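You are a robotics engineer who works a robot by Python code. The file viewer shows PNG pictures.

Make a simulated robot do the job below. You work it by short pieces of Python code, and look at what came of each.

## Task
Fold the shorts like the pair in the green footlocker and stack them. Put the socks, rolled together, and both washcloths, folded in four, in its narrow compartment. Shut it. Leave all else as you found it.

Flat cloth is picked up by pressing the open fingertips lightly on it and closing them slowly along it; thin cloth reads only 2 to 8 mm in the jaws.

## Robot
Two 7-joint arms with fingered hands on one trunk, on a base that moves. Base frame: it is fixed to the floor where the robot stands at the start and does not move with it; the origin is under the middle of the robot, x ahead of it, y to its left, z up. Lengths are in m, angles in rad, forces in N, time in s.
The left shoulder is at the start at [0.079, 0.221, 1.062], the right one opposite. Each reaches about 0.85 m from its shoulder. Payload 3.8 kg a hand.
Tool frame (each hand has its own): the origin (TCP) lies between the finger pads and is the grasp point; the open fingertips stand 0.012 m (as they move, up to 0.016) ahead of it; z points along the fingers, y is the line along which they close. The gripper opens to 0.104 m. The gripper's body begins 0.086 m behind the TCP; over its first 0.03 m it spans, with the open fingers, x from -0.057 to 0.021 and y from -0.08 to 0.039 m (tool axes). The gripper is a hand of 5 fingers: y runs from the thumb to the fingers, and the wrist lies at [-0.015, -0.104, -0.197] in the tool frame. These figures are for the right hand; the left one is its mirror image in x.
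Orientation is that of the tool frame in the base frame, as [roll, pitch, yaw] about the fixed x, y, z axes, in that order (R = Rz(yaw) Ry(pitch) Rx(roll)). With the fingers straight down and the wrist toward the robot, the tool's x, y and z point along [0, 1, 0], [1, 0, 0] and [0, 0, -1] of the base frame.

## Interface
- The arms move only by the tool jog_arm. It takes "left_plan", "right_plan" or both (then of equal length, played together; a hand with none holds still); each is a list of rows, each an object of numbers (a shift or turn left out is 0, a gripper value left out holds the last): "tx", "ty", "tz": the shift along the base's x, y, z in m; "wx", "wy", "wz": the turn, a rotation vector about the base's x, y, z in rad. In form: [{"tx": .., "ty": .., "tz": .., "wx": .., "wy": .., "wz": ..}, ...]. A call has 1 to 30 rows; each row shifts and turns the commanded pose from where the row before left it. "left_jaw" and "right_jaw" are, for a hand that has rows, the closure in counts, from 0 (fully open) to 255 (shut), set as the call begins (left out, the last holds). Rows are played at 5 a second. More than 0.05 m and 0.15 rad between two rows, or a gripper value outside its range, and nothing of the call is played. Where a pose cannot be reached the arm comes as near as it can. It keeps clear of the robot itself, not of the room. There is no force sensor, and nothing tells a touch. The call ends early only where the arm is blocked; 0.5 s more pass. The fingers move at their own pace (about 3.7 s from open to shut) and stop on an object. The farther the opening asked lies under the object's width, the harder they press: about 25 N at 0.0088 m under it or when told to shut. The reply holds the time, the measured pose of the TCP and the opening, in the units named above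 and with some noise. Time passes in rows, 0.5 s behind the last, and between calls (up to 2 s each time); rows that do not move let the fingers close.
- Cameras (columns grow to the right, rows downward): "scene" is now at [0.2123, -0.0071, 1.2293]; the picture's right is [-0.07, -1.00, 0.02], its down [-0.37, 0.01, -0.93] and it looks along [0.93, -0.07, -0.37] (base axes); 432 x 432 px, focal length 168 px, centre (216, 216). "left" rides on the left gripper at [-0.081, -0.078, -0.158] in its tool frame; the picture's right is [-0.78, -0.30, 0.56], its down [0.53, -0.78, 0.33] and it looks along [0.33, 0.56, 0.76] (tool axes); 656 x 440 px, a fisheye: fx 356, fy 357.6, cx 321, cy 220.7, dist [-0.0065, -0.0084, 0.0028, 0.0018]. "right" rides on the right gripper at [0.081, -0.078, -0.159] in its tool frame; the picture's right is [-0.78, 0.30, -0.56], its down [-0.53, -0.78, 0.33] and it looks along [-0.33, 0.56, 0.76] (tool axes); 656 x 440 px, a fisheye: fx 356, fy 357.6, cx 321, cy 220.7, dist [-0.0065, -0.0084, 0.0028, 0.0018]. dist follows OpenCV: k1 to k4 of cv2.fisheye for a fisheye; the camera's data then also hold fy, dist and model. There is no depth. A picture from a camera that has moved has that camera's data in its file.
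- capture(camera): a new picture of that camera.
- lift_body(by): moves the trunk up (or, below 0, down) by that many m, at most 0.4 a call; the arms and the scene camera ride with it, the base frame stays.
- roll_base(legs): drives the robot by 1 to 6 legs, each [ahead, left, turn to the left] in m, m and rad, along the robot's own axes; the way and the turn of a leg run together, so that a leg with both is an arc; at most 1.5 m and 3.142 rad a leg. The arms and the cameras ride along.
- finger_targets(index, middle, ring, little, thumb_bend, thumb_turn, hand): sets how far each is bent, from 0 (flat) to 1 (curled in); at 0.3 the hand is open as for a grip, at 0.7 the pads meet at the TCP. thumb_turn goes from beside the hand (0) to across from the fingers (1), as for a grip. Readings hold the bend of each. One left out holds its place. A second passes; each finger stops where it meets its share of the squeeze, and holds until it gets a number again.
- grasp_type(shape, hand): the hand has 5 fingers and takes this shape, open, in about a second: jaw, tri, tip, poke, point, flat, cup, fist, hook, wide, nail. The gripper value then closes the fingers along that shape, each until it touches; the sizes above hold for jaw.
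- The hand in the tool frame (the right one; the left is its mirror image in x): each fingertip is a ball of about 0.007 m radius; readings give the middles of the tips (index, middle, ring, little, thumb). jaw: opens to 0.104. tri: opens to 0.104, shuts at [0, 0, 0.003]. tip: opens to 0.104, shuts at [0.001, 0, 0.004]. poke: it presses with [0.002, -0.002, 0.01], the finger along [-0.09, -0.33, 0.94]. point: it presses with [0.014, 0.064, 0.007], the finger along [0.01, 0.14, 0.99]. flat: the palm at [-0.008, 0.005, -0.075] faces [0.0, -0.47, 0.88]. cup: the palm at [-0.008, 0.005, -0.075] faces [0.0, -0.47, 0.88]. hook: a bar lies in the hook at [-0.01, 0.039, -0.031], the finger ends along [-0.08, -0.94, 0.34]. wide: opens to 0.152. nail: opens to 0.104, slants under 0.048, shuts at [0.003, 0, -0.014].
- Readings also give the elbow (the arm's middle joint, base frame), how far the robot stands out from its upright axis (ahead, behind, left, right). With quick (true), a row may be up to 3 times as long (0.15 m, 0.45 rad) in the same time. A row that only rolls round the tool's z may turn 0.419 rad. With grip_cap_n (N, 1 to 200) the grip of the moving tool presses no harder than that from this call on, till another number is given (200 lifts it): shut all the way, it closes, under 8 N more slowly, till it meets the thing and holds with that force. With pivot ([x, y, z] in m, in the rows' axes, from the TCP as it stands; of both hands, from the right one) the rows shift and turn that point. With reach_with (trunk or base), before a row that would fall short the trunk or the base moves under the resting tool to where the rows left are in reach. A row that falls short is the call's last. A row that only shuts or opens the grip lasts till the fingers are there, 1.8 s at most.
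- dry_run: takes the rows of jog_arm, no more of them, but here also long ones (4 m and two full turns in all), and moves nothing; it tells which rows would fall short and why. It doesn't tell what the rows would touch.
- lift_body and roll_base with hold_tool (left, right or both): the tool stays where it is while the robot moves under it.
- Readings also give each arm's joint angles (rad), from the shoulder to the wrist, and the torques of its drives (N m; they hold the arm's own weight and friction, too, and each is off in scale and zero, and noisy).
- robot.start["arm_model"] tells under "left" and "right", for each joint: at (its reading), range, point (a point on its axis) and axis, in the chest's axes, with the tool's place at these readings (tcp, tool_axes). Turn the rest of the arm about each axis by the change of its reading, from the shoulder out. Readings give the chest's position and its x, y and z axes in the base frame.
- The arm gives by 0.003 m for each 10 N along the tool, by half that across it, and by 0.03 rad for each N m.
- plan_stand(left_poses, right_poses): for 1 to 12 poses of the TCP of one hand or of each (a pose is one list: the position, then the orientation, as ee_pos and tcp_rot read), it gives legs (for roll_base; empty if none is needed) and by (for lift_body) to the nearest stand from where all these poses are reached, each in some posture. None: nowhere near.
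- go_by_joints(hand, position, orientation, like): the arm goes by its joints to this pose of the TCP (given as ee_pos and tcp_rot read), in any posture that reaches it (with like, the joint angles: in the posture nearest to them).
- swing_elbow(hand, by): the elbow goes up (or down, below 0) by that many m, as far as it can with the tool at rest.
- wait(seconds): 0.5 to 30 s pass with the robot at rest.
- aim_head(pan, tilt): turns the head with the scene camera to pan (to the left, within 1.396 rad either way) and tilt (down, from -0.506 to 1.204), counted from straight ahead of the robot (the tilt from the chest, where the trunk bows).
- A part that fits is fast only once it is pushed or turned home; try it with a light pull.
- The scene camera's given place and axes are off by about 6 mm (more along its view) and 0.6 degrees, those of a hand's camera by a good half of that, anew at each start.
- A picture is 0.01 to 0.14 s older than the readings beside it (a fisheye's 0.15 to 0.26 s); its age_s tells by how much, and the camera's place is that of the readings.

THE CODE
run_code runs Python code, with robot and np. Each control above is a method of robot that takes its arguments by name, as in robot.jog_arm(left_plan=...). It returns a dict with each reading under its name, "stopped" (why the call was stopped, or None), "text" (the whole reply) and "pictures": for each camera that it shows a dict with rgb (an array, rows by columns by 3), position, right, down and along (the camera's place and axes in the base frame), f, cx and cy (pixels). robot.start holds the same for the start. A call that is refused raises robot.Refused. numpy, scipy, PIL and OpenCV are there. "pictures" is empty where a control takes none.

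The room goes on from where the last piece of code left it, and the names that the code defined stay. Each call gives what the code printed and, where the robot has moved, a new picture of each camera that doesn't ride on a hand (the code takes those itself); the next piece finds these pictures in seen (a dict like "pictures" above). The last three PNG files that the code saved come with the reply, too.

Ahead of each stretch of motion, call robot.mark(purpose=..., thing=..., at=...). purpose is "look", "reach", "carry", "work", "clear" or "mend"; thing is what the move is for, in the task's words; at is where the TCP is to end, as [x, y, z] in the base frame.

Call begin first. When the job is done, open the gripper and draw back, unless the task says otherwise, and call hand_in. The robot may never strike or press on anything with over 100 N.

Request:
begin()

```text
The code runs in /workdir/runs/start0.
t: 0.0
left_ee_pos: [0.5181, 0.2846, 1.2727]
left_tcp_rot: [-3.14, -0.005, 1.564]
left_gripper_width: 0.1037
left_shape: jaw
left_bend: [0.3, 0.3, 0.3, 0.3, 0.3, 0.97]
left_fingertips: [[-0.0064, 0.0588, 0.0032], [0.0112, 0.0593, 0.0034], [0.028, 0.0604, -0.0006], [0.0425, 0.0574, -0.0192], [-0.0003, -0.0588, 0.0027]]
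left_joint angles: [2.36, 0.756, -1.014, 1.276, 1.34, -2.009, 0.44]
left_joint torques: [10.71, -3.33, 2.38, 0.11, -0.45, 0.61, 0.14]
left_elbow: [0.268, 0.4028, 1.194]
right_ee_pos: [0.4777, -0.2043, 1.2048]
right_tcp_rot: [-3.135, 0.005, 1.574]
right_gripper_width: 0.1035
right_shape: jaw
right_bend: [0.3, 0.3, 0.3, 0.3, 0.3, 0.97]
right_fingertips: [[0.007, 0.0583, 0.0028], [-0.0112, 0.0591, 0.0045], [-0.0281, 0.0585, -0.0009], [-0.043, 0.0573, -0.0192], [-0.0002, -0.0579, 0.0016]]
right_joint angles: [2.196, 0.813, -0.955, 1.717, -1.7, 2.014, -2.328]
right_joint torques: [16.8, -2.33, 6.37, -2.07, -0.35, -0.54, 0.1]
right_elbow: [0.276, -0.4172, 1.1588]
trunk travel left (down, up): [-0.15, 0.306]
robot x, y, heading: [-0.0056, 0.0028, -0.001]
stands out: [0.59, 0.32, 0.48, 0.5]
chest position: [0.0408, 0.0, 1.0716]
chest axes: [[0.97, 0.0, -0.243], [0.0, 1.0, 0.0], [0.243, 0.0, 0.97]]
head pan, tilt: [-0.073, 0.136]
at 0 s; pictures: scene
```

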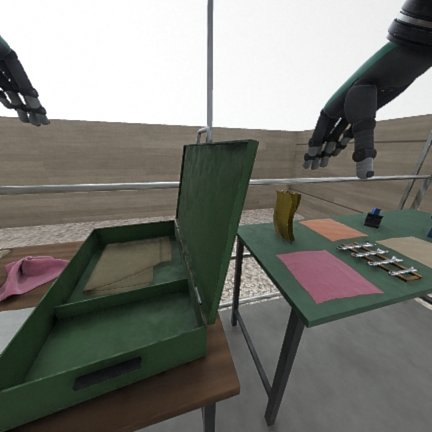

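```python
import json
for k,v in robot.start.items():
    if k=='pictures':
        for c,p in v.items():
            print(c,{a:(b if a!='rgb' else b.shape) for a,b in p.items()})
    elif k!='text': print(k,v)
from PIL import Image
def save(p,name,s=1):
    im=Image.fromarray(np.asarray(p['rgb']).astype(np.uint8))
    if s!=1: im=im.resize((int(im.width*s),int(im.height*s)),Image.LANCZOS)
    im.save(name)
for c in ['scene','left','right']:
    r=robot.capture(camera=c)
    print(r.keys())
    p=r['pictures'][c]
    print({a:(b if a!='rgb' else b.shape) for a,b in p.items()})
    save(p,c+'.png',2.3 if c=='scene' else 1.5)
```

```text
stopped None
t 0.0
left_ee_pos [0.5181, 0.2846, 1.2727]
left_tcp_rot [-3.14, -0.005, 1.564]
left_gripper_width 0.1037
left_shape jaw
left_bend [0.3, 0.3, 0.3, 0.3, 0.3, 0.97]
left_fingertips [[-0.0064, 0.0588, 0.0032], [0.0112, 0.0593, 0.0034], [0.028, 0.0604, -0.0006], [0.0425, 0.0574, -0.0192], [-0.0003, -0.0588, 0.0027]]
left_joint angles [2.36, 0.756, -1.014, 1.276, 1.34, -2.009, 0.44]
left_joint torques [10.71, -3.33, 2.38, 0.11, -0.45, 0.61, 0.14]
left_elbow [0.268, 0.4028, 1.194]
right_ee_pos [0.4777, -0.2043, 1.2048]
right_tcp_rot [-3.135, 0.005, 1.574]
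right_gripper_width 0.1035
right_shape jaw
right_bend [0.3, 0.3, 0.3, 0.3, 0.3, 0.97]
right_fingertips [[0.007, 0.0583, 0.0028], [-0.0112, 0.0591, 0.0045], [-0.0281, 0.0585, -0.0009], [-0.043, 0.0573, -0.0192], [-0.0002, -0.0579, 0.0016]]
right_joint angles [2.196, 0.813, -0.955, 1.717, -1.7, 2.014, -2.328]
right_joint torques [16.8, -2.33, 6.37, -2.07, -0.35, -0.54, 0.1]
right_elbow [0.276, -0.4172, 1.1588]
trunk travel left (down, up) [-0.15, 0.306]
robot x, y, heading [-0.0056, 0.0028, -0.001]
stands out [0.59, 0.32, 0.48, 0.5]
chest position [0.0408, 0.0, 1.0716]
chest axes [[0.97, 0.0, -0.243], [0.0, 1.0, 0.0], [0.243, 0.0, 0.97]]
head pan, tilt [-0.073, 0.136]
scene {'position': array([ 0.2123, -0.0071,  1.2293]), 'right': array([-0.0704, -0.9974,  0.0177]), 'down': array([-0.3726,  0.0099, -0.9279]), 'along': array([ 0.9253, -0.0719, -0.3723]), 'f': 168.0, 'cx': 216.0, 'cy': 216.0, 'age_s': 0.025, 'rgb': (432, 432, 3)}
right {'position': array([ 0.4   , -0.1237,  1.3634]), 'right': array([ 0.3023, -0.7726,  0.5583]), 'down': array([-0.7781, -0.5384, -0.3235]), 'along': array([ 0.5505, -0.3366, -0.7639]), 'f': 356.0, 'cx': 321.0, 'cy': 220.7, 'fy': 357.6, 'dist': array([-0.0065, -0.0084,  0.0028,  0.0018]), 'model': 'fisheye', 'age_s': 0.174, 'rgb': (440, 656, 3)}
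left {'position': array([0.4394, 0.2031, 1.4312]), 'right': array([-0.3032, -0.7711, -0.5599]), 'down': array([-0.7732,  0.5424, -0.3286]), 'along': array([ 0.5571,  0.3332, -0.7607]), 'f': 356.0, 'cx': 321.0, 'cy': 220.7, 'fy': 357.6, 'dist': array([-0.0065, -0.0084,  0.0028,  0.0018]), 'model': 'fisheye', 'age_s': 0.224, 'rgb': (440, 656, 3)}
arm_model {'left': {'at': [2.35934, 0.75555, -1.01473, 1.27636, 1.34094, -2.00957, 0.43947], 'range': [[-1.15192, 2.96706], [-0.40143, 2.56563], [-2.56563, 2.56563], [0.03491, 2.51327], [-2.86234, 2.86234], [-2.00713, 2.00713], [-3.00197, 3.00197]], 'point': [[0.0396, 0.1521, 0.0002], [0.0396, 0.2211, 0.0002], [0.0845, 0.2812, 0.0454], [0.1905, 0.403, 0.1743], [0.2239, 0.3865, 0.2767], [0.2647, 0.299, 0.4777], [0.3075, 0.299, 0.4431]], 'axis': [[0.0, -1.0, 0.0], [-0.7096, 0.0, 0.7046], [-0.5129, -0.6857, -0.5165], [0.8577, -0.3842, -0.3417], [-0.1831, 0.3926, -0.9013], [-0.2724, -0.9012, -0.3372], [-0.7773, -0.0005, 0.6291]], 'slides': [False, False, False, False, False, False, False], 'tcp': [0.4138, 0.2844, 0.3115], 'tool_axes': [[0.0052, 1.0, 0.0072], [0.9702, -0.0068, 0.2422], [0.2422, 0.0057, -0.9702]]}, 'right': {'at': [2.19562, 0.81315, -0.954, 1.71671, -1.69943, 2.01463, -2.32827], 'range': [[-1.15192, 2.96706], [-0.40143, 2.56563], [-2.56563, 2.56563], [0.03491, 2.51327], [-2.86234, 2.86234], [-2.00713, 2.00713], [-3.00197, 3.00197]], 'point': [[0.0396, -0.1521, 0.0002], [0.0396, -0.2211, 0.0002], [0.0884, -0.2848, 0.0354], [0.2066, -0.4167, 0.1418], [0.2297, -0.3662, 0.2356], [0.243, -0.219, 0.4026], [0.2855, -0.219, 0.3677]], 'axis': [[0.0, -1.0, 0.0], [0.5852, 0.0, -0.8109], [0.5573, -0.7264, 0.4022], [-0.8181, -0.3976, 0.4156], [0.0595, 0.6602, 0.7487], [-0.4623, 0.683, -0.5655], [0.7734, -0.0013, -0.6339]], 'slides':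 [False, False, False, False, False, False, False], 'tcp': [0.391, -0.2045, 0.2355], 'tool_axes': [[-0.0026, 1.0, -0.0052], [0.9717, 0.0037, 0.2362], [0.2362, -0.0044, -0.9717]]}}
dict_keys(['stopped', 'text', 'taken', 'pictures'])
{'position': array([ 0.2123, -0.0071,  1.2293]), 'right': array([-0.0704, -0.9974,  0.0177]), 'down': array([-0.3726,  0.0099, -0.9279]), 'along': array([ 0.9253, -0.0719, -0.3723]), 'f': 168.0, 'cx': 216.0, 'cy': 216.0, 'age_s': 0.025, 'rgb': (432, 432, 3)}
dict_keys(['stopped', 'text', 'taken', 'pictures'])
{'position': array([0.4394, 0.2031, 1.4312]), 'right': array([-0.3032, -0.7711, -0.5599]), 'down': array([-0.7732,  0.5424, -0.3286]), 'along': array([ 0.5571,  0.3332, -0.7607]), 'f': 356.0, 'cx': 321.0, 'cy': 220.7, 'fy': 357.6, 'dist': array([-0.0065, -0.0084,  0.0028,  0.0018]), 'model': 'fisheye', 'age_s': 0.224, 'rgb': (440, 656, 3)}
dict_keys(['stopped', 'text', 'taken', 'pictures'])
{'position': array([ 0.4   , -0.1237,  1.3634]), 'right': array([ 0.3023, -0.7726,  0.5583]), 'down': array([-0.7781, -0.5384, -0.3235]), 'along': array([ 0.5505, -0.3366, -0.7639]), 'f': 356.0, 'cx': 321.0, 'cy': 220.7, 'fy': 357.6, 'dist': array([-0.0065, -0.0084,  0.0028,  0.0018]), 'model': 'fisheye', 'age_s': 0.174, 'rgb': (440, 656, 3)}
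at 0 s; pictures: scene.png, left.png, right.png
```

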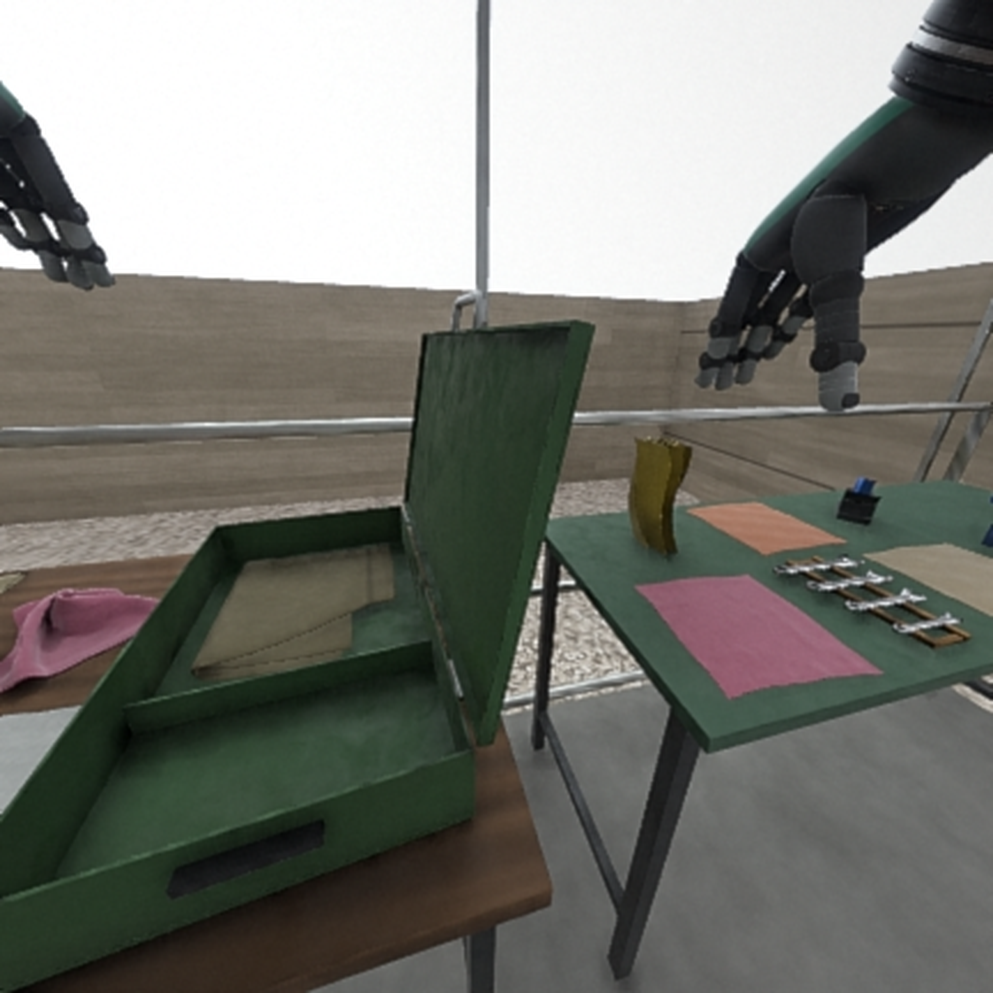

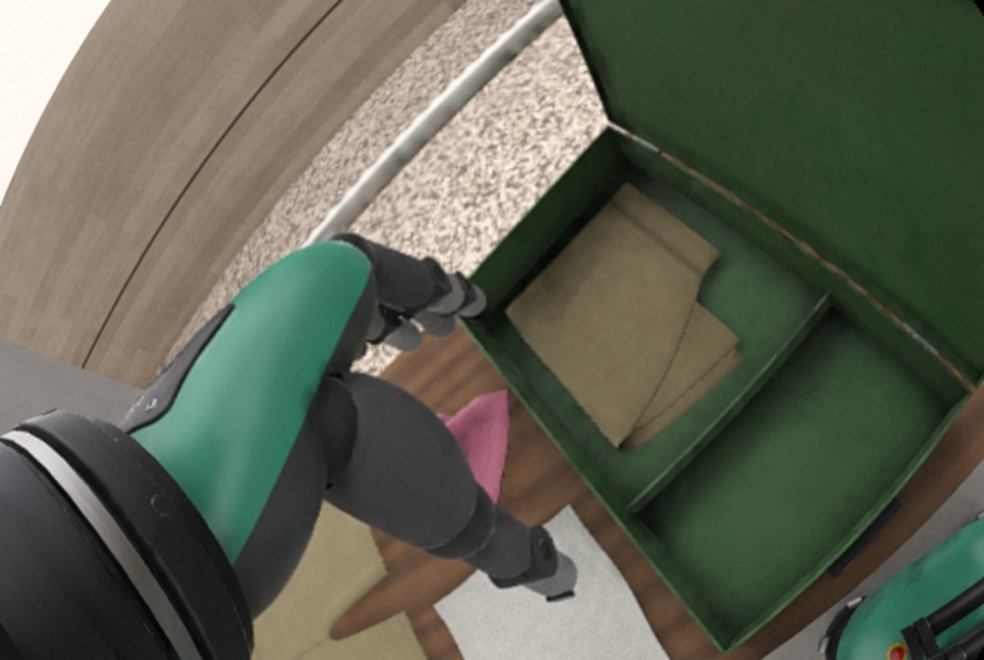

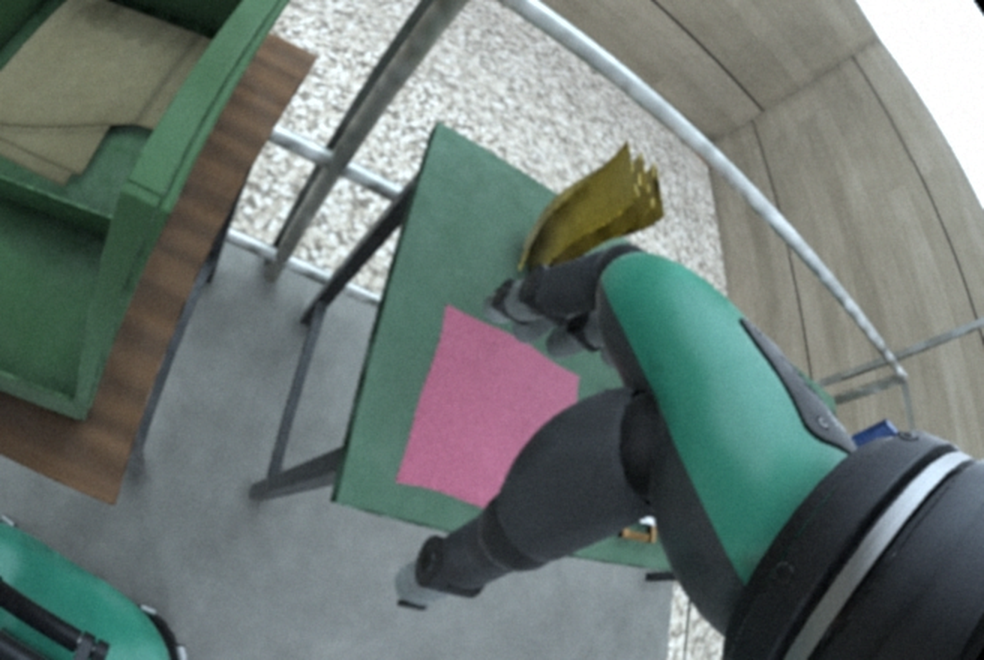

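```python
P={}
P['s0']=robot.start['pictures']['scene']
P['l0']=robot.capture(camera='left')['pictures']['left']
P['r0']=robot.capture(camera='right')['pictures']['right']
robot.mark(purpose='look',thing='shorts, socks and washcloths',at=[0.518,0.285,1.273])
r=robot.aim_head(pan=0.9,tilt=0.5)
print(r['text'])
P['s1']=robot.capture(camera='scene')['pictures']['scene']
save(P['s1'],'a.png',2.5)
```

```text
t: 1.6
left_ee_pos: [0.518, 0.2846, 1.2727]
left_tcp_rot: [-3.14, -0.005, 1.564]
left_gripper_width: 0.1037
left_shape: jaw
left_bend: [0.3, 0.3, 0.3, 0.3, 0.3, 0.97]
left_fingertips: [[-0.0064, 0.0588, 0.0032], [0.0112, 0.0593, 0.0034], [0.028, 0.0604, -0.0006], [0.0425, 0.0574, -0.0192], [-0.0003, -0.0588, 0.0027]]
left_joint angles: [2.36, 0.756, -1.014, 1.276, 1.34, -2.009, 0.44]
left_joint torques: [10.75, -3.3, 2.92, 0.2, -0.49, 0.62, 0.08]
left_elbow: [0.268, 0.4028, 1.194]
right_ee_pos: [0.4776, -0.2043, 1.2048]
right_tcp_rot: [-3.135, 0.005, 1.574]
right_gripper_width: 0.1035
right_shape: jaw
right_bend: [0.3, 0.3, 0.3, 0.3, 0.3, 0.97]
right_fingertips: [[0.007, 0.0583, 0.0028], [-0.0112, 0.0591, 0.0045], [-0.0281, 0.0585, -0.0009], [-0.043, 0.0573, -0.0192], [-0.0002, -0.0579, 0.0016]]
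right_joint angles: [2.196, 0.813, -0.955, 1.717, -1.7, 2.014, -2.328]
right_joint torques: [16.69, -2.23, 6.39, -2.34, -0.36, -0.53, 0.1]
right_elbow: [0.276, -0.4172, 1.1588]
trunk travel left (down, up): [-0.15, 0.306]
robot x, y, heading: [-0.0056, 0.0028, -0.001]
stands out: [0.59, 0.32, 0.48, 0.5]
chest position: [0.0408, 0.0, 1.0716]
chest axes: [[0.97, 0.0, -0.243], [0.0, 1.0, 0.0], [0.243, 0.0, 0.97]]
head pan, tilt: [0.899, 0.497]
at 2 s; pictures: scene, a.png
```

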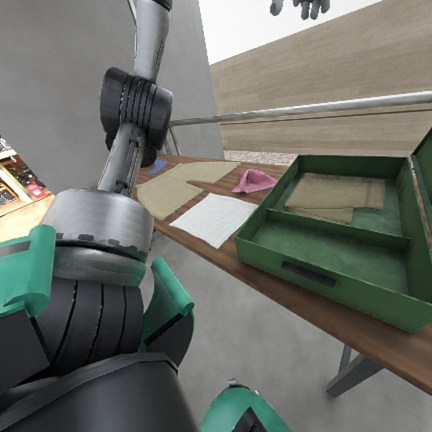

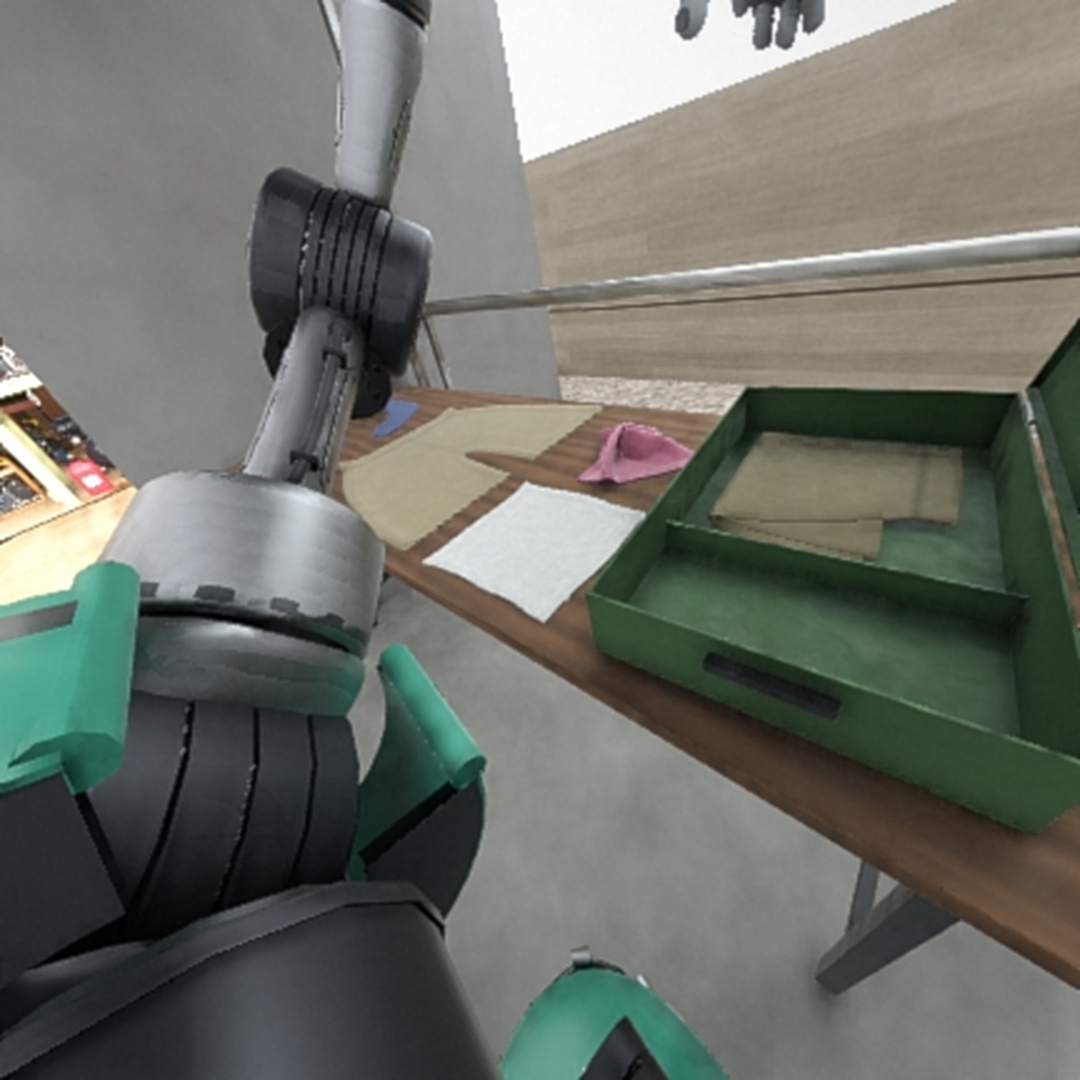

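```python
import cv2
from scipy.spatial.transform import Rotation as Rot
from PIL import ImageDraw
def camR(p): return np.stack([p['right'],p['down'],p['along']],1)
def ray(p,u,v):
    if p.get('model')=='fisheye':
        x=(u-p['cx'])/p['f']; y=(v-p['cy'])/p['fy']
        td=np.hypot(x,y); t=td; k=p['dist']
        for i in range(20):
            t=td/(1+k[0]*t**2+k[1]*t**4+k[2]*t**6+k[3]*t**8)
        d=np.array([x/td*np.sin(t),y/td*np.sin(t),np.cos(t)]) if td>1e-9 else np.array([0,0,1.])
    else:
        d=np.array([(u-p['cx'])/p['f'],(v-p['cy'])/p['f'],1.]); d/=np.linalg.norm(d)
    return np.array(p['position'],float),camR(p)@d
def proj(p,X):
    X=np.asarray(X,float); c=(X-p['position'])@camR(p)
    if p.get('model')=='fisheye':
        rr=np.hypot(c[...,0],c[...,1])+1e-12; t=np.arctan2(rr,c[...,2]); k=p['dist']
        td=t*(1+k[0]*t**2+k[1]*t**4+k[2]*t**6+k[3]*t**8)
        return np.stack([p['cx']+p['f']*td*c[...,0]/rr,p['cy']+p['fy']*td*c[...,1]/rr],-1)
    z=np.where(c[...,2]>1e-3,c[...,2],1e-3)
    return np.stack([p['cx']+p['f']*c[...,0]/z,p['cy']+p['f']*c[...,1]/z],-1)
def onz(p,u,v,z):
    o,d=ray(p,u,v); return o+d*(z-o[2])/d[2]
def tri(*obs):
    A=np.zeros((3,3));b=np.zeros(3);R=[]
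    for p,u,v in obs:
        o,d=ray(p,u,v);M=np.eye(3)-np.outer(d,d);A+=M;b+=M@o;R.append((o,M))
    X=np.linalg.solve(A,b)
    return X.round(4),[round(float(np.linalg.norm(M@(X-o))),4) for o,M in R]
def ortho(p,z,x0,x1,y0,y1,res=0.001,name=None,grid=0.05,marks=None):
    # picture: up=+x, left=+y
    xs=np.arange(x1,x0,-res); ys=np.arange(y1,y0,-res)
    X,Y=np.meshgrid(xs,ys,indexing='ij')
    uv=proj(p,np.stack([X,Y,np.full_like(X,z)],-1)).astype(np.float32)
    im=cv2.remap(np.asarray(p['rgb']).astype(np.uint8),uv[...,0],uv[...,1],cv2.INTER_CUBIC)
    im=Image.fromarray(im)
    if grid:
        d=ImageDraw.Draw(im,'RGBA')
        for x in np.arange(np.ceil(x0/grid)*grid,x1,grid):
            r_=(x1-x)/res; d.line([(0,r_),(im.width,r_)],fill=(255,255,255,60)); d.text((2,r_),'%.2f'%x,fill=(255,255,0))
        for y in np.arange(np.ceil(y0/grid)*grid,y1,grid):
            c=(y1-y)/res; d.line([(c,0),(c,im.height)],fill=(255,255,255,60)); d.text((c+1,2),'%.2f'%y,fill=(255,255,0))
        if marks is not None:
            for m in marks:
                c=(y1-m[1])/res;r_=(x1-m[0])/res; d.ellipse([c-3,r_-3,c+3,r_+3],outline=(255,0,0))
    if name: im.save(name)
    return im
def crop(p,u0,v0,u1,v1,s,name,pts=None,gain=1.0):
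    a=np.clip(np.asarray(p['rgb']).astype(float)*gain,0,255).astype(np.uint8)
    im=Image.fromarray(a).crop((u0,v0,u1,v1)).resize((int((u1-u0)*s),int((v1-v0)*s)),Image.BICUBIC)
    d=ImageDraw.Draw(im,'RGBA')
    st=20 if s>=3 else 50
    for u in range((u0//st+1)*st,u1,st):
        x=(u-u0+0.5)*s; d.line([(x,0),(x,8)],fill=(255,255,0)); d.text((x+2,8),str(u),fill=(255,255,0))
    for v in range((v0//st+1)*st,v1,st):
        y=(v-v0+0.5)*s; d.line([(0,y),(8,y)],fill=(255,255,0)); d.text((10,y-4),str(v),fill=(255,255,0))
    if pts is not None:
        for X in pts:
            u,v=proj(p,X); x=(u-u0+0.5)*s;y=(v-v0+0.5)*s; d.ellipse([x-3,y-3,x+3,y+3],outline=(255,0,0))
    im.save(name)
s0,s1,l0,r0=P['s0'],P['s1'],P['l0'],P['r0']
print('box far-left top',tri((s0,217/2.3,527/2.3),(s1,747/2.5,388/2.5),(l0,452/1.5,310/1.5)))
print('box near-left top',tri((s1,587/2.5,595/2.5),(l0,725/1.5,652/1.5)))
print('box far-right top',tri((s0,402/2.3,507/2.3),(s1,1022/2.5,393/2.5),(l0,610/1.5,124/1.5)))
print('box near-right top',tri((s0,474/2.3,752/2.3),(l0,975/1.5,390/1.5)))
print('divider left',tri((s0,125/2.3,708/2.3),(s1,667/2.5,522/2.5),(l0,630/1.5,508/1.5)))
print('divider right',tri((s0,432/2.3,642/2.3),(s1,1026/2.5,597/2.5),(l0,829/1.5,293/1.5)))
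print('table corner',tri((s0,551/2.3,892/2.3),(r0,116/1.5,503/1.5)))
print('white corner',tri((s1,645/2.5,512/2.5),(l0,570/1.5,505/1.5)))
print('white corner2',tri((s1,526/2.5,482/2.5),(l0,433/1.5,605/1.5)))
print('shorts model',tri((s1,712/2.5,517/2.5),(l0,620/1.5,447/1.5),(s0,192/2.3,668/2.3)))
print('shorts model',tri((s1,764/2.5,433/2.5),(l0,506/1.5,312/1.5),(s0,246/2.3,562/2.3)))
print('shorts model',tri((s1,962/2.5,449/2.5),(l0,627/1.5,182/1.5),(s0,388/2.3,545/2.3)))
print('lid near top',tri((s0,595/2.3,324/2.3),(r0,165/1.5,205/1.5)))
crop(l0,300,80,560,340,4,'a.png',gain=1.5)
crop(s0,60,210,220,320,6,'b.png',gain=1.5)
crop(s1,260,150,420,250,6,'c.png',gain=1.5)
```

```text
box far-left top (array([0.8898, 0.462 , 0.9005]), [0.0028, 0.0019, 0.0047])
box near-left top (array([0.3584, 0.3263, 0.8862]), [0.0005, 0.0005])
box far-right top (array([0.9988, 0.1372, 0.8935]), [0.0026, 0.0036, 0.0014])
box near-right top (array([ 0.446 , -0.0101,  0.8929]), [0.001, 0.001])
divider left (array([0.5466, 0.369 , 0.8504]), [0.0014, 0.0004, 0.0018])
divider right (array([0.6362, 0.0462, 0.8467]), [0.0019, 0.0044, 0.0041])
table corner (array([ 0.3906, -0.0758,  0.7882]), [0.0013, 0.0013])
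white corner (array([0.5955, 0.4502, 0.8062]), [0.0003, 0.0003])
white corner2 (array([0.5468, 0.7068, 0.8045]), [0.0008, 0.0008])
shorts model (array([0.6256, 0.3549, 0.8224]), [0.0044, 0.0008, 0.0038])
shorts model (array([0.8847, 0.4192, 0.8275]), [0.0025, 0.0011, 0.0019])
shorts model (array([0.953 , 0.1657, 0.8242]), [0.0034, 0.0026, 0.0011])
lid near top (array([ 0.464 , -0.084 ,  1.2405]), [0.0004, 0.0004])
at 2 s; pictures: a.png, b.png, c.png
```

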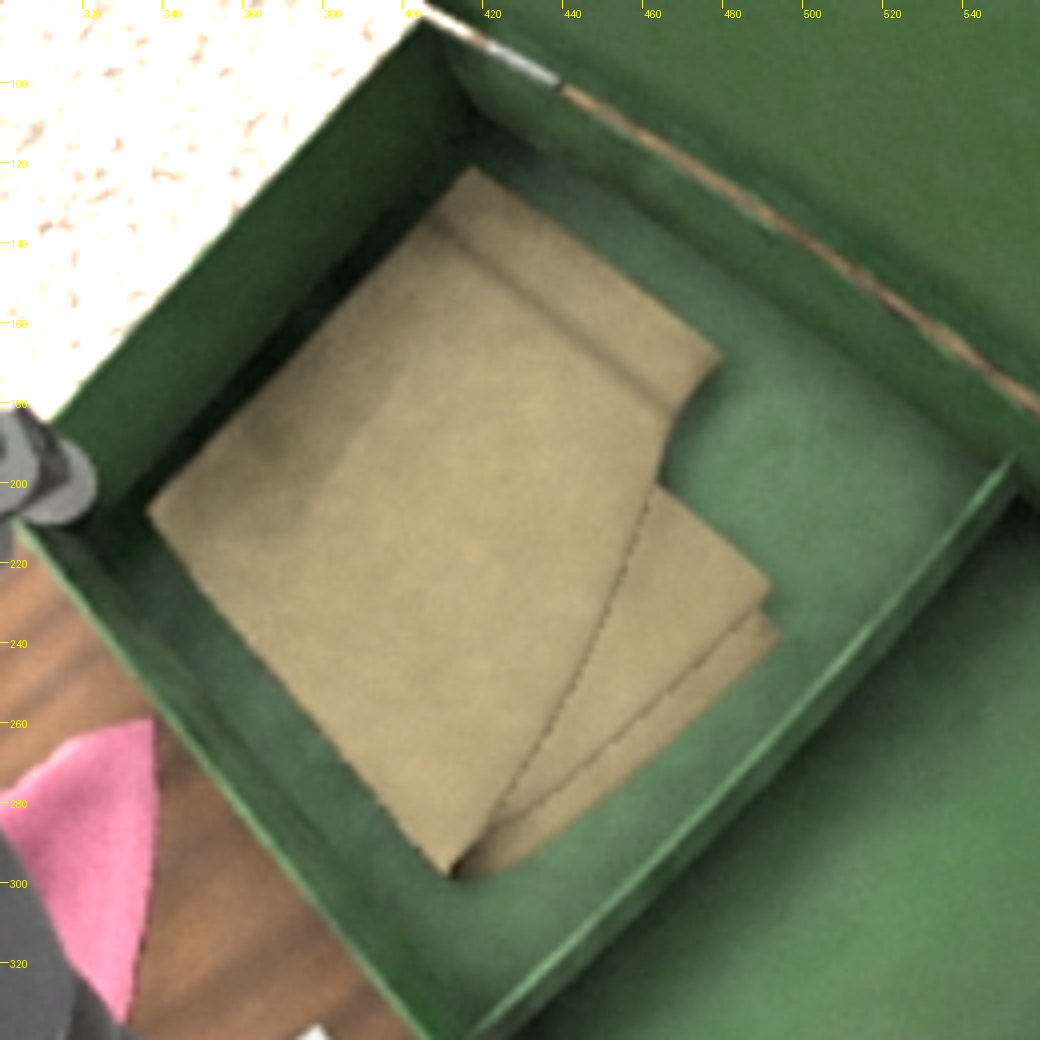

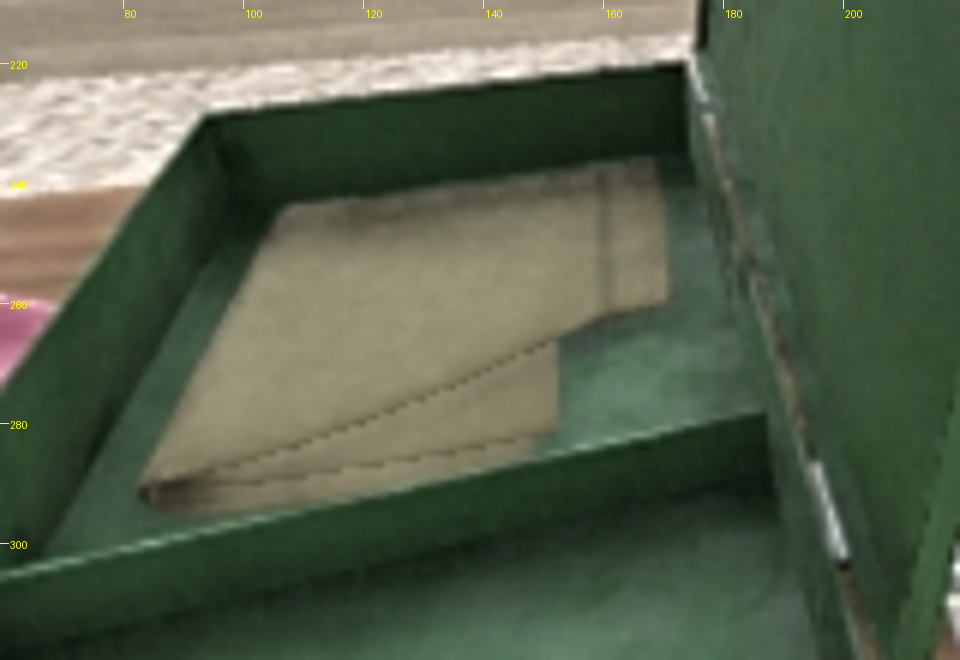

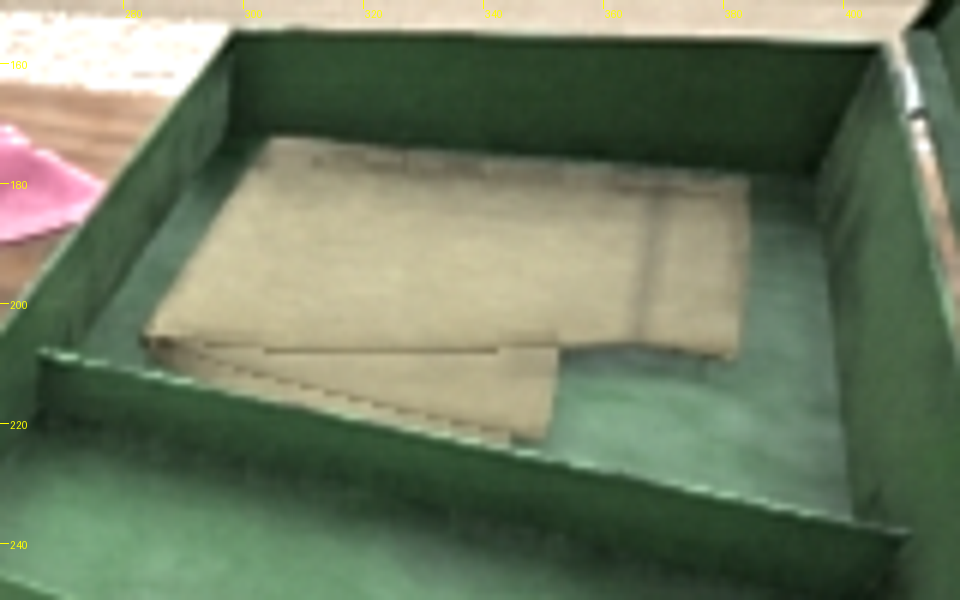

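```python
ortho(l0,0.82,0.3,1.05,-0.05,0.6,0.0008,'a.png')
ortho(s1,0.80,0.0,1.1,0.2,2.0,0.0016,'b.png',grid=0.1)
ortho(l0,0.80,0.0,1.1,-0.2,1.3,0.0014,'c.png',grid=0.1)
```

```text
at 2 s; pictures: a.png, b.png, c.png
```

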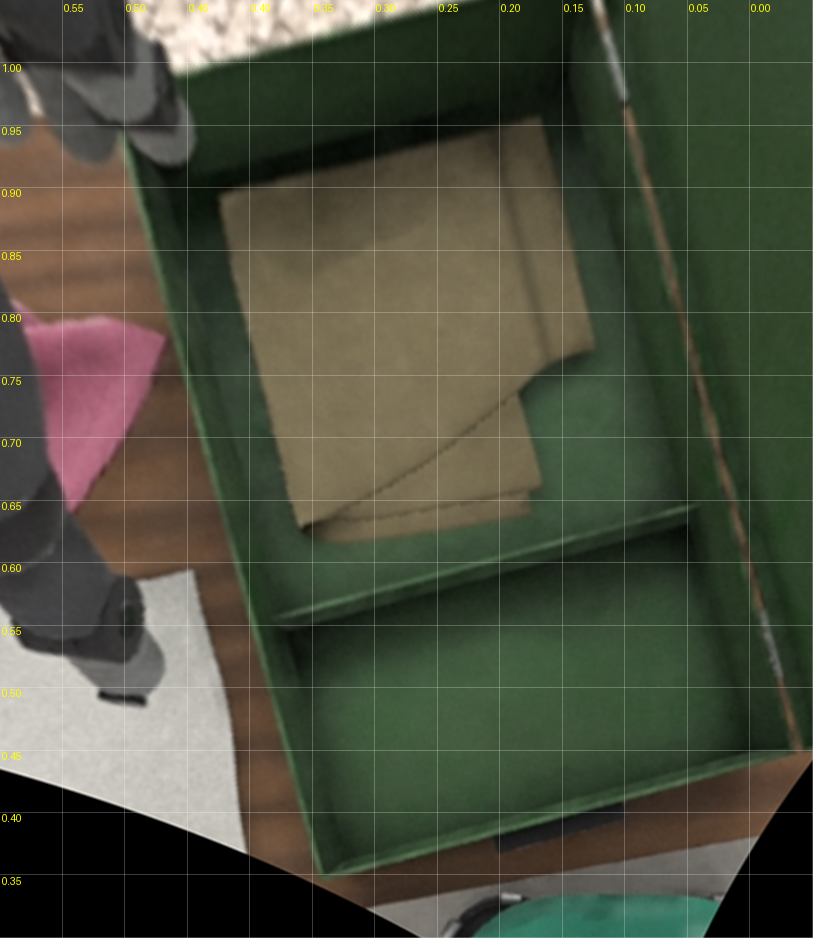

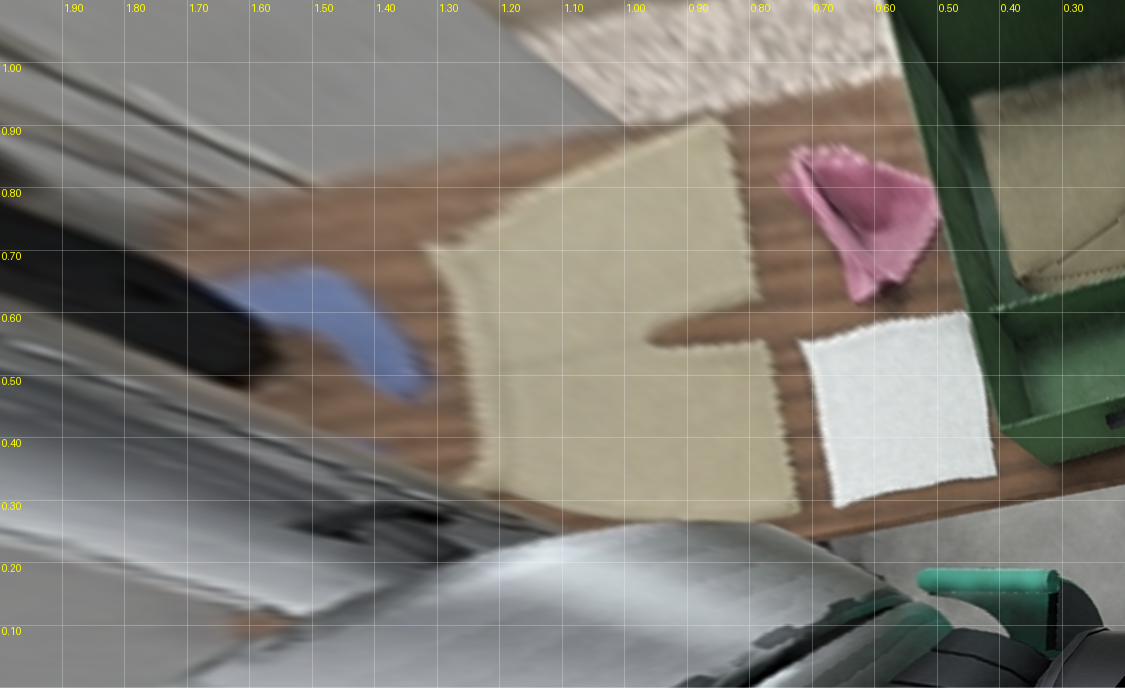

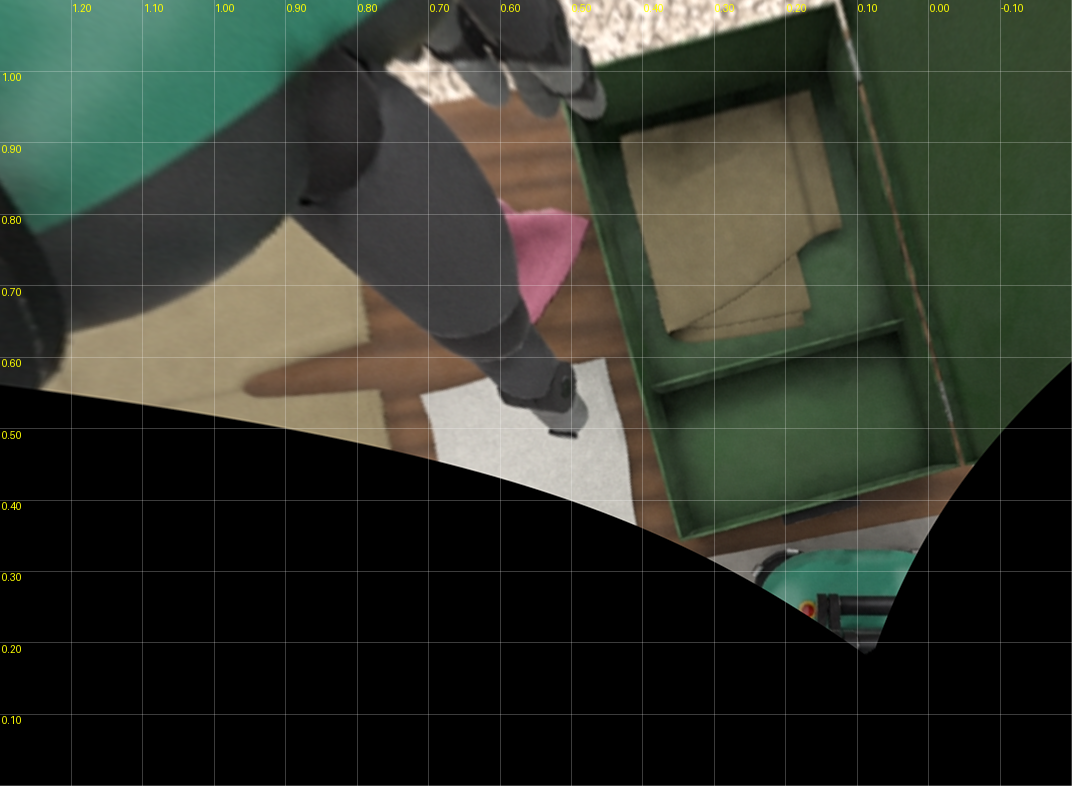

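```python
robot.mark(purpose='look',thing='cloths on the side table',at=[0.478,-0.204,1.205])
r=robot.aim_head(pan=-0.75,tilt=0.35)
P['s2']=robot.capture(camera='scene')['pictures']['scene']
save(P['s2'],'a.png',2.5)
print(tri((s0,637/2.3,586/2.3),(r0,446/1.5,305/1.5)),tri((s0,731/2.3,699/2.3),(r0,397/1.5,482/1.5)),tri((s0,708/2.3,738/2.3),(r0,333/1.5,500/1.5)))
```

```text
(array([ 0.7886, -0.3066,  0.8214]), [0.0055, 0.0055]) (array([ 0.5595, -0.342 ,  0.8038]), [0.0028, 0.0028]) (array([ 0.5059, -0.2791,  0.8082]), [0.0016, 0.0016])
at 4 s; pictures: scene, a.png
```

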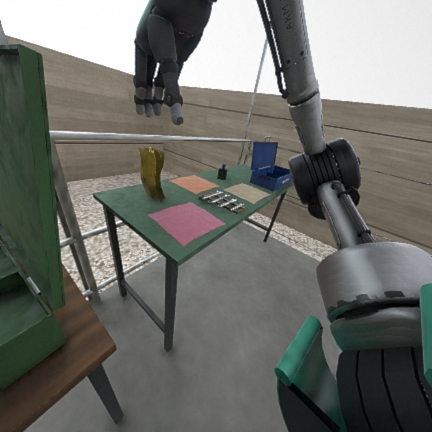

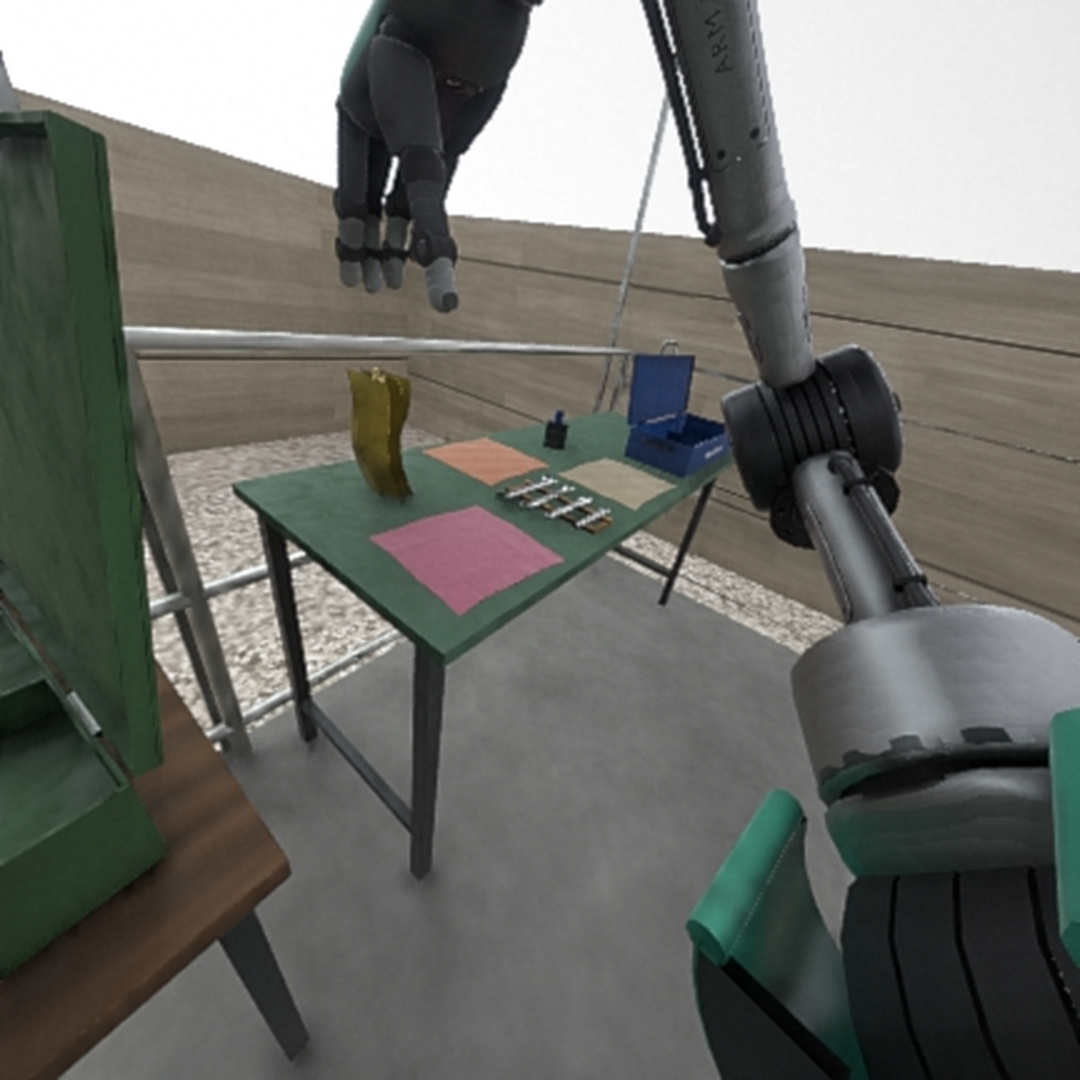

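```python
from scipy.optimize import least_squares
AM=robot.start['arm_model']
def rv(w): return Rot.from_rotvec(w).as_matrix()
def rpy(e): return Rot.from_euler('xyz',e).as_matrix()
def eul(R): return Rot.from_matrix(R).as_euler('xyz')
def Rz(a): return rv([0,0,a])
def _rod(a,t):
    K=np.array([[0,-a[2],a[1]],[a[2],0,-a[0]],[-a[1],a[0],0]]); return np.eye(3)+np.sin(t)*K+(1-np.cos(t))*K@K
def fk(h,q,full=False):
    m=AM[h];R=np.eye(3);t=np.zeros(3);pts=[];axs=[]
    for i in range(7):
        a=np.array(m['axis'][i]);a=a/np.linalg.norm(a);p=np.array(m['point'][i])
        pts.append(R@p+t);axs.append(R@a)
        Ri=_rod(a,q[i]-m['at'][i]); t=R@(p-Ri@p)+t; R=R@Ri
    Pp=R@np.array(m['tcp'])+t; Rt=R@np.array(m['tool_axes']).T
    return (Pp,Rt,np.array(pts),np.array(axs)) if full else (Pp,Rt)
ST=dict(robot.start); ST.update({k:v for k,v in r.items() if k!='pictures'})
def chest(S=None):
    S=S or ST; return np.array(S['chest position']),np.array(S['chest axes']).T
def ik(h,p,R,C,q0,iters=60,wn=0.05):
    cp,cR=C; pl=cR.T@(p-cp); Rl=cR.T@R; q=np.array(q0,float); rg=np.array(AM[h]['range']); mid=rg.mean(1); hw=(rg[:,1]-rg[:,0])/2
    for it in range(iters):
        Pp,Rt,pts,axs=fk(h,q,True)
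        e=np.r_[pl-Pp,0.2*Rot.from_matrix(Rl@Rt.T).as_rotvec()]
        if np.linalg.norm(e)<2e-4 and it>3: break
        J=np.vstack([np.cross(axs,Pp-pts).T,0.2*axs.T])
        act=np.ones(7)
        for k in range(3):
            Ja=J*act; Ji=Ja.T@np.linalg.inv(Ja@Ja.T+1e-4*np.eye(6))
            dq=Ji@e+(np.eye(7)-Ji@Ja)@(-wn*act*((q-mid)/hw)**3)
            bad=((q+dq>rg[:,1])&(q>=rg[:,1]-1e-6))|((q+dq<rg[:,0])&(q<=rg[:,0]+1e-6))
            if not (bad&(act>0)).any(): break
            act[bad]=0
        n=np.abs(dq).max()
        if n>0.3: dq*=0.3/n
        q=np.clip(q+dq,rg[:,0],rg[:,1])
    Pp,Rt,pts,axs=fk(h,q,True)
    return q,np.linalg.norm(pl-Pp),np.linalg.norm(Rot.from_matrix(Rl@Rt.T).as_rotvec()),pts@cR.T+cp
for h in ['left','right']:
    q=ST[h+'_joint angles'];Pp,Rt,pts,_=fk(h,q,True);cp,cR=chest()
    print(cR@Pp+cp,eul(cR@Rt)); print((pts@cR.T+cp).round(3)); print(np.linalg.norm(pts[3]-pts[1]),np.linalg.norm(pts[5]-pts[3]),np.linalg.norm(Pp-pts[5]))
s2=P['s2']
print('handle',tri((s0,458/2.3,298/2.3),(r0,0,0)) if 0 else '')
print('lid far top',onz(s0,423/2.3,335/2.3,1.24))
print(tri((s0,595/2.3,324/2.3),(r0,165/1.5,205/1.5),(s2,105/2.5,140/2.5)))
print(tri((s0,551/2.3,892/2.3),(r0,116/1.5,503/1.5),(s2,290/2.5,870/2.5)))
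print(robot.dry_run(right_plan=[{'tx':-0.0,'tz':0.11,'wy':-0.25}])['text'])
print(robot.plan_stand(right_poses=[[0.86,0.88,0.81,3.1416,0,1.75]],left_poses=[[0.68,1.27,0.81,3.1416,0,1.75]]))
```

```text
[0.51785173 0.28474532 1.27375873] [ 3.14052493 -0.00461838  1.56536629]
[[0.079 0.152 1.062]
 [0.079 0.221 1.062]
 [0.134 0.281 1.095]
 [0.268 0.403 1.194]
 [0.325 0.387 1.286]
 [0.413 0.299 1.471]
 [0.446 0.299 1.427]]
0.29354596059819077 0.32920084637504915 0.22375524913242992
[ 0.47747037 -0.20436031  1.20494194] [-3.13514923  0.00489654  1.57426374]
[[ 0.079 -0.152  1.062]
 [ 0.079 -0.221  1.062]
 [ 0.135 -0.285  1.084]
 [ 0.276 -0.417  1.159]
 [ 0.321 -0.366  1.244]
 [ 0.374 -0.219  1.403]
 [ 0.407 -0.219  1.359]]
0.2935965229394759 0.32928238637986146 0.22368875912891828
handle 
lid far top [1.12279595 0.08808718 1.24      ]
(array([ 0.4646, -0.084 ,  1.2394]), [0.0011, 0.0007, 0.0012])
(array([ 0.3905, -0.0753,  0.7843]), [0.002, 0.0015, 0.0019])
every row is in reach
right fingertips at the last pose, as now bent (base frame): [[0.534, -0.198, 1.326], [0.536, -0.215, 1.325], [0.535, -0.232, 1.329], [0.528, -0.247, 1.347], [0.42, -0.205, 1.299]]
{'stopped': None, 'text': 'legs: [[0.075, 0.975, 0.0], [0.0, 0.0, 0.262]]\nby: 0.0', 'legs': [[0.075, 0.975, 0.0], [0.0, 0.0, 0.262]], 'by': 0.0, 'pictures': {}}
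at 4 s; pictures: scene
```

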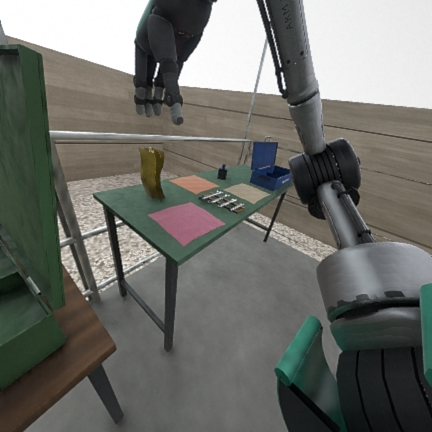

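```python
def upd(r,show=True):
    ST.update({k:v for k,v in r.items() if k not in('pictures',)})
    if show:
        print('t',ST['t'],'stopped',r.get('stopped'))
        for h in ['left','right']:
            print(' ',h,ST[h+'_ee_pos'],ST[h+'_tcp_rot'],'w',ST[h+'_gripper_width'],'q',ST[h+'_joint angles'])
        print('  base',ST['robot x, y, heading'],'chest',ST['chest position'],ST['chest axes'][0],'travel',ST['trunk travel left (down, up)'])
    return r
def cap(c,key=None):
    p=robot.capture(camera=c)['pictures'][c]
    if key: P[key]=p
    return p
robot.mark(purpose='reach',thing='shorts',at=[0.35,0.77,1.315])
r=upd(robot.jog_arm(right_plan=[{'tz':0.11/4,'wy':-0.25/4}]*4))
print(r['text'][-400:]); print(list(r['pictures'].keys()))
r=upd(robot.aim_head(pan=0.0,tilt=0.62),False)
r=upd(robot.roll_base(legs=[[-0.02,0.2,0.18],[0,0.72,0]]))
for c in ['scene','left','right']:
    save(cap(c,c[0]+'3'),c+'.png',2.4 if c=='scene' else 1.5)
```

```text
t 5.0 stopped None
  left [0.518, 0.2846, 1.2726] [-3.14, -0.005, 1.564] w 0.1037 q [2.361, 0.754, -1.014, 1.274, 1.34, -2.011, 0.44]
  right [0.4773, -0.204, 1.3147] [2.897, 0.003, 1.573] w 0.1035 q [2.573, 0.777, -1.183, 1.538, -1.681, 1.859, -2.421]
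  base [-0.0056, 0.0028, -0.001] chest [0.0409, 0.0002, 1.0711] [0.9699, 0.0, -0.2436] travel [-0.15, 0.306]
-0.91, 0.16]
right_elbow: [0.237, -0.4061, 1.226]
right joints allow a turn about the tool's z of: [0.873, -0.524]
trunk travel left (down, up): [-0.15, 0.306]
robot x, y, heading: [-0.0056, 0.0028, -0.001]
stands out: [0.59, 0.32, 0.48, 0.48]
chest position: [0.0409, 0.0002, 1.0711]
chest axes: [[0.9699, 0.0, -0.2436], [0.0, 1.0, -0.0002], [0.2436, 0.0002, 0.9699]]
head pan, tilt: [-0.749, 0.349]
[]
t 12.3 stopped None
  left [0.2954, 1.2731, 1.273] [-3.14, -0.007, 1.74] w 0.1037 q [2.361, 0.754, -1.014, 1.274, 1.34, -2.011, 0.44]
  right [0.3413, 0.7852, 1.3143] [2.897, 0.002, 1.75] w 0.1035 q [2.573, 0.777, -1.183, 1.538, -1.681, 1.859, -2.421]
  base [-0.1612, 0.9045, 0.176] chest [-0.1244, 0.9099, 1.0711] [0.9547, 0.1705, -0.2437] travel [-0.15, 0.307]
at 12 s; pictures: scene, scene.png, left.png, right.png
```

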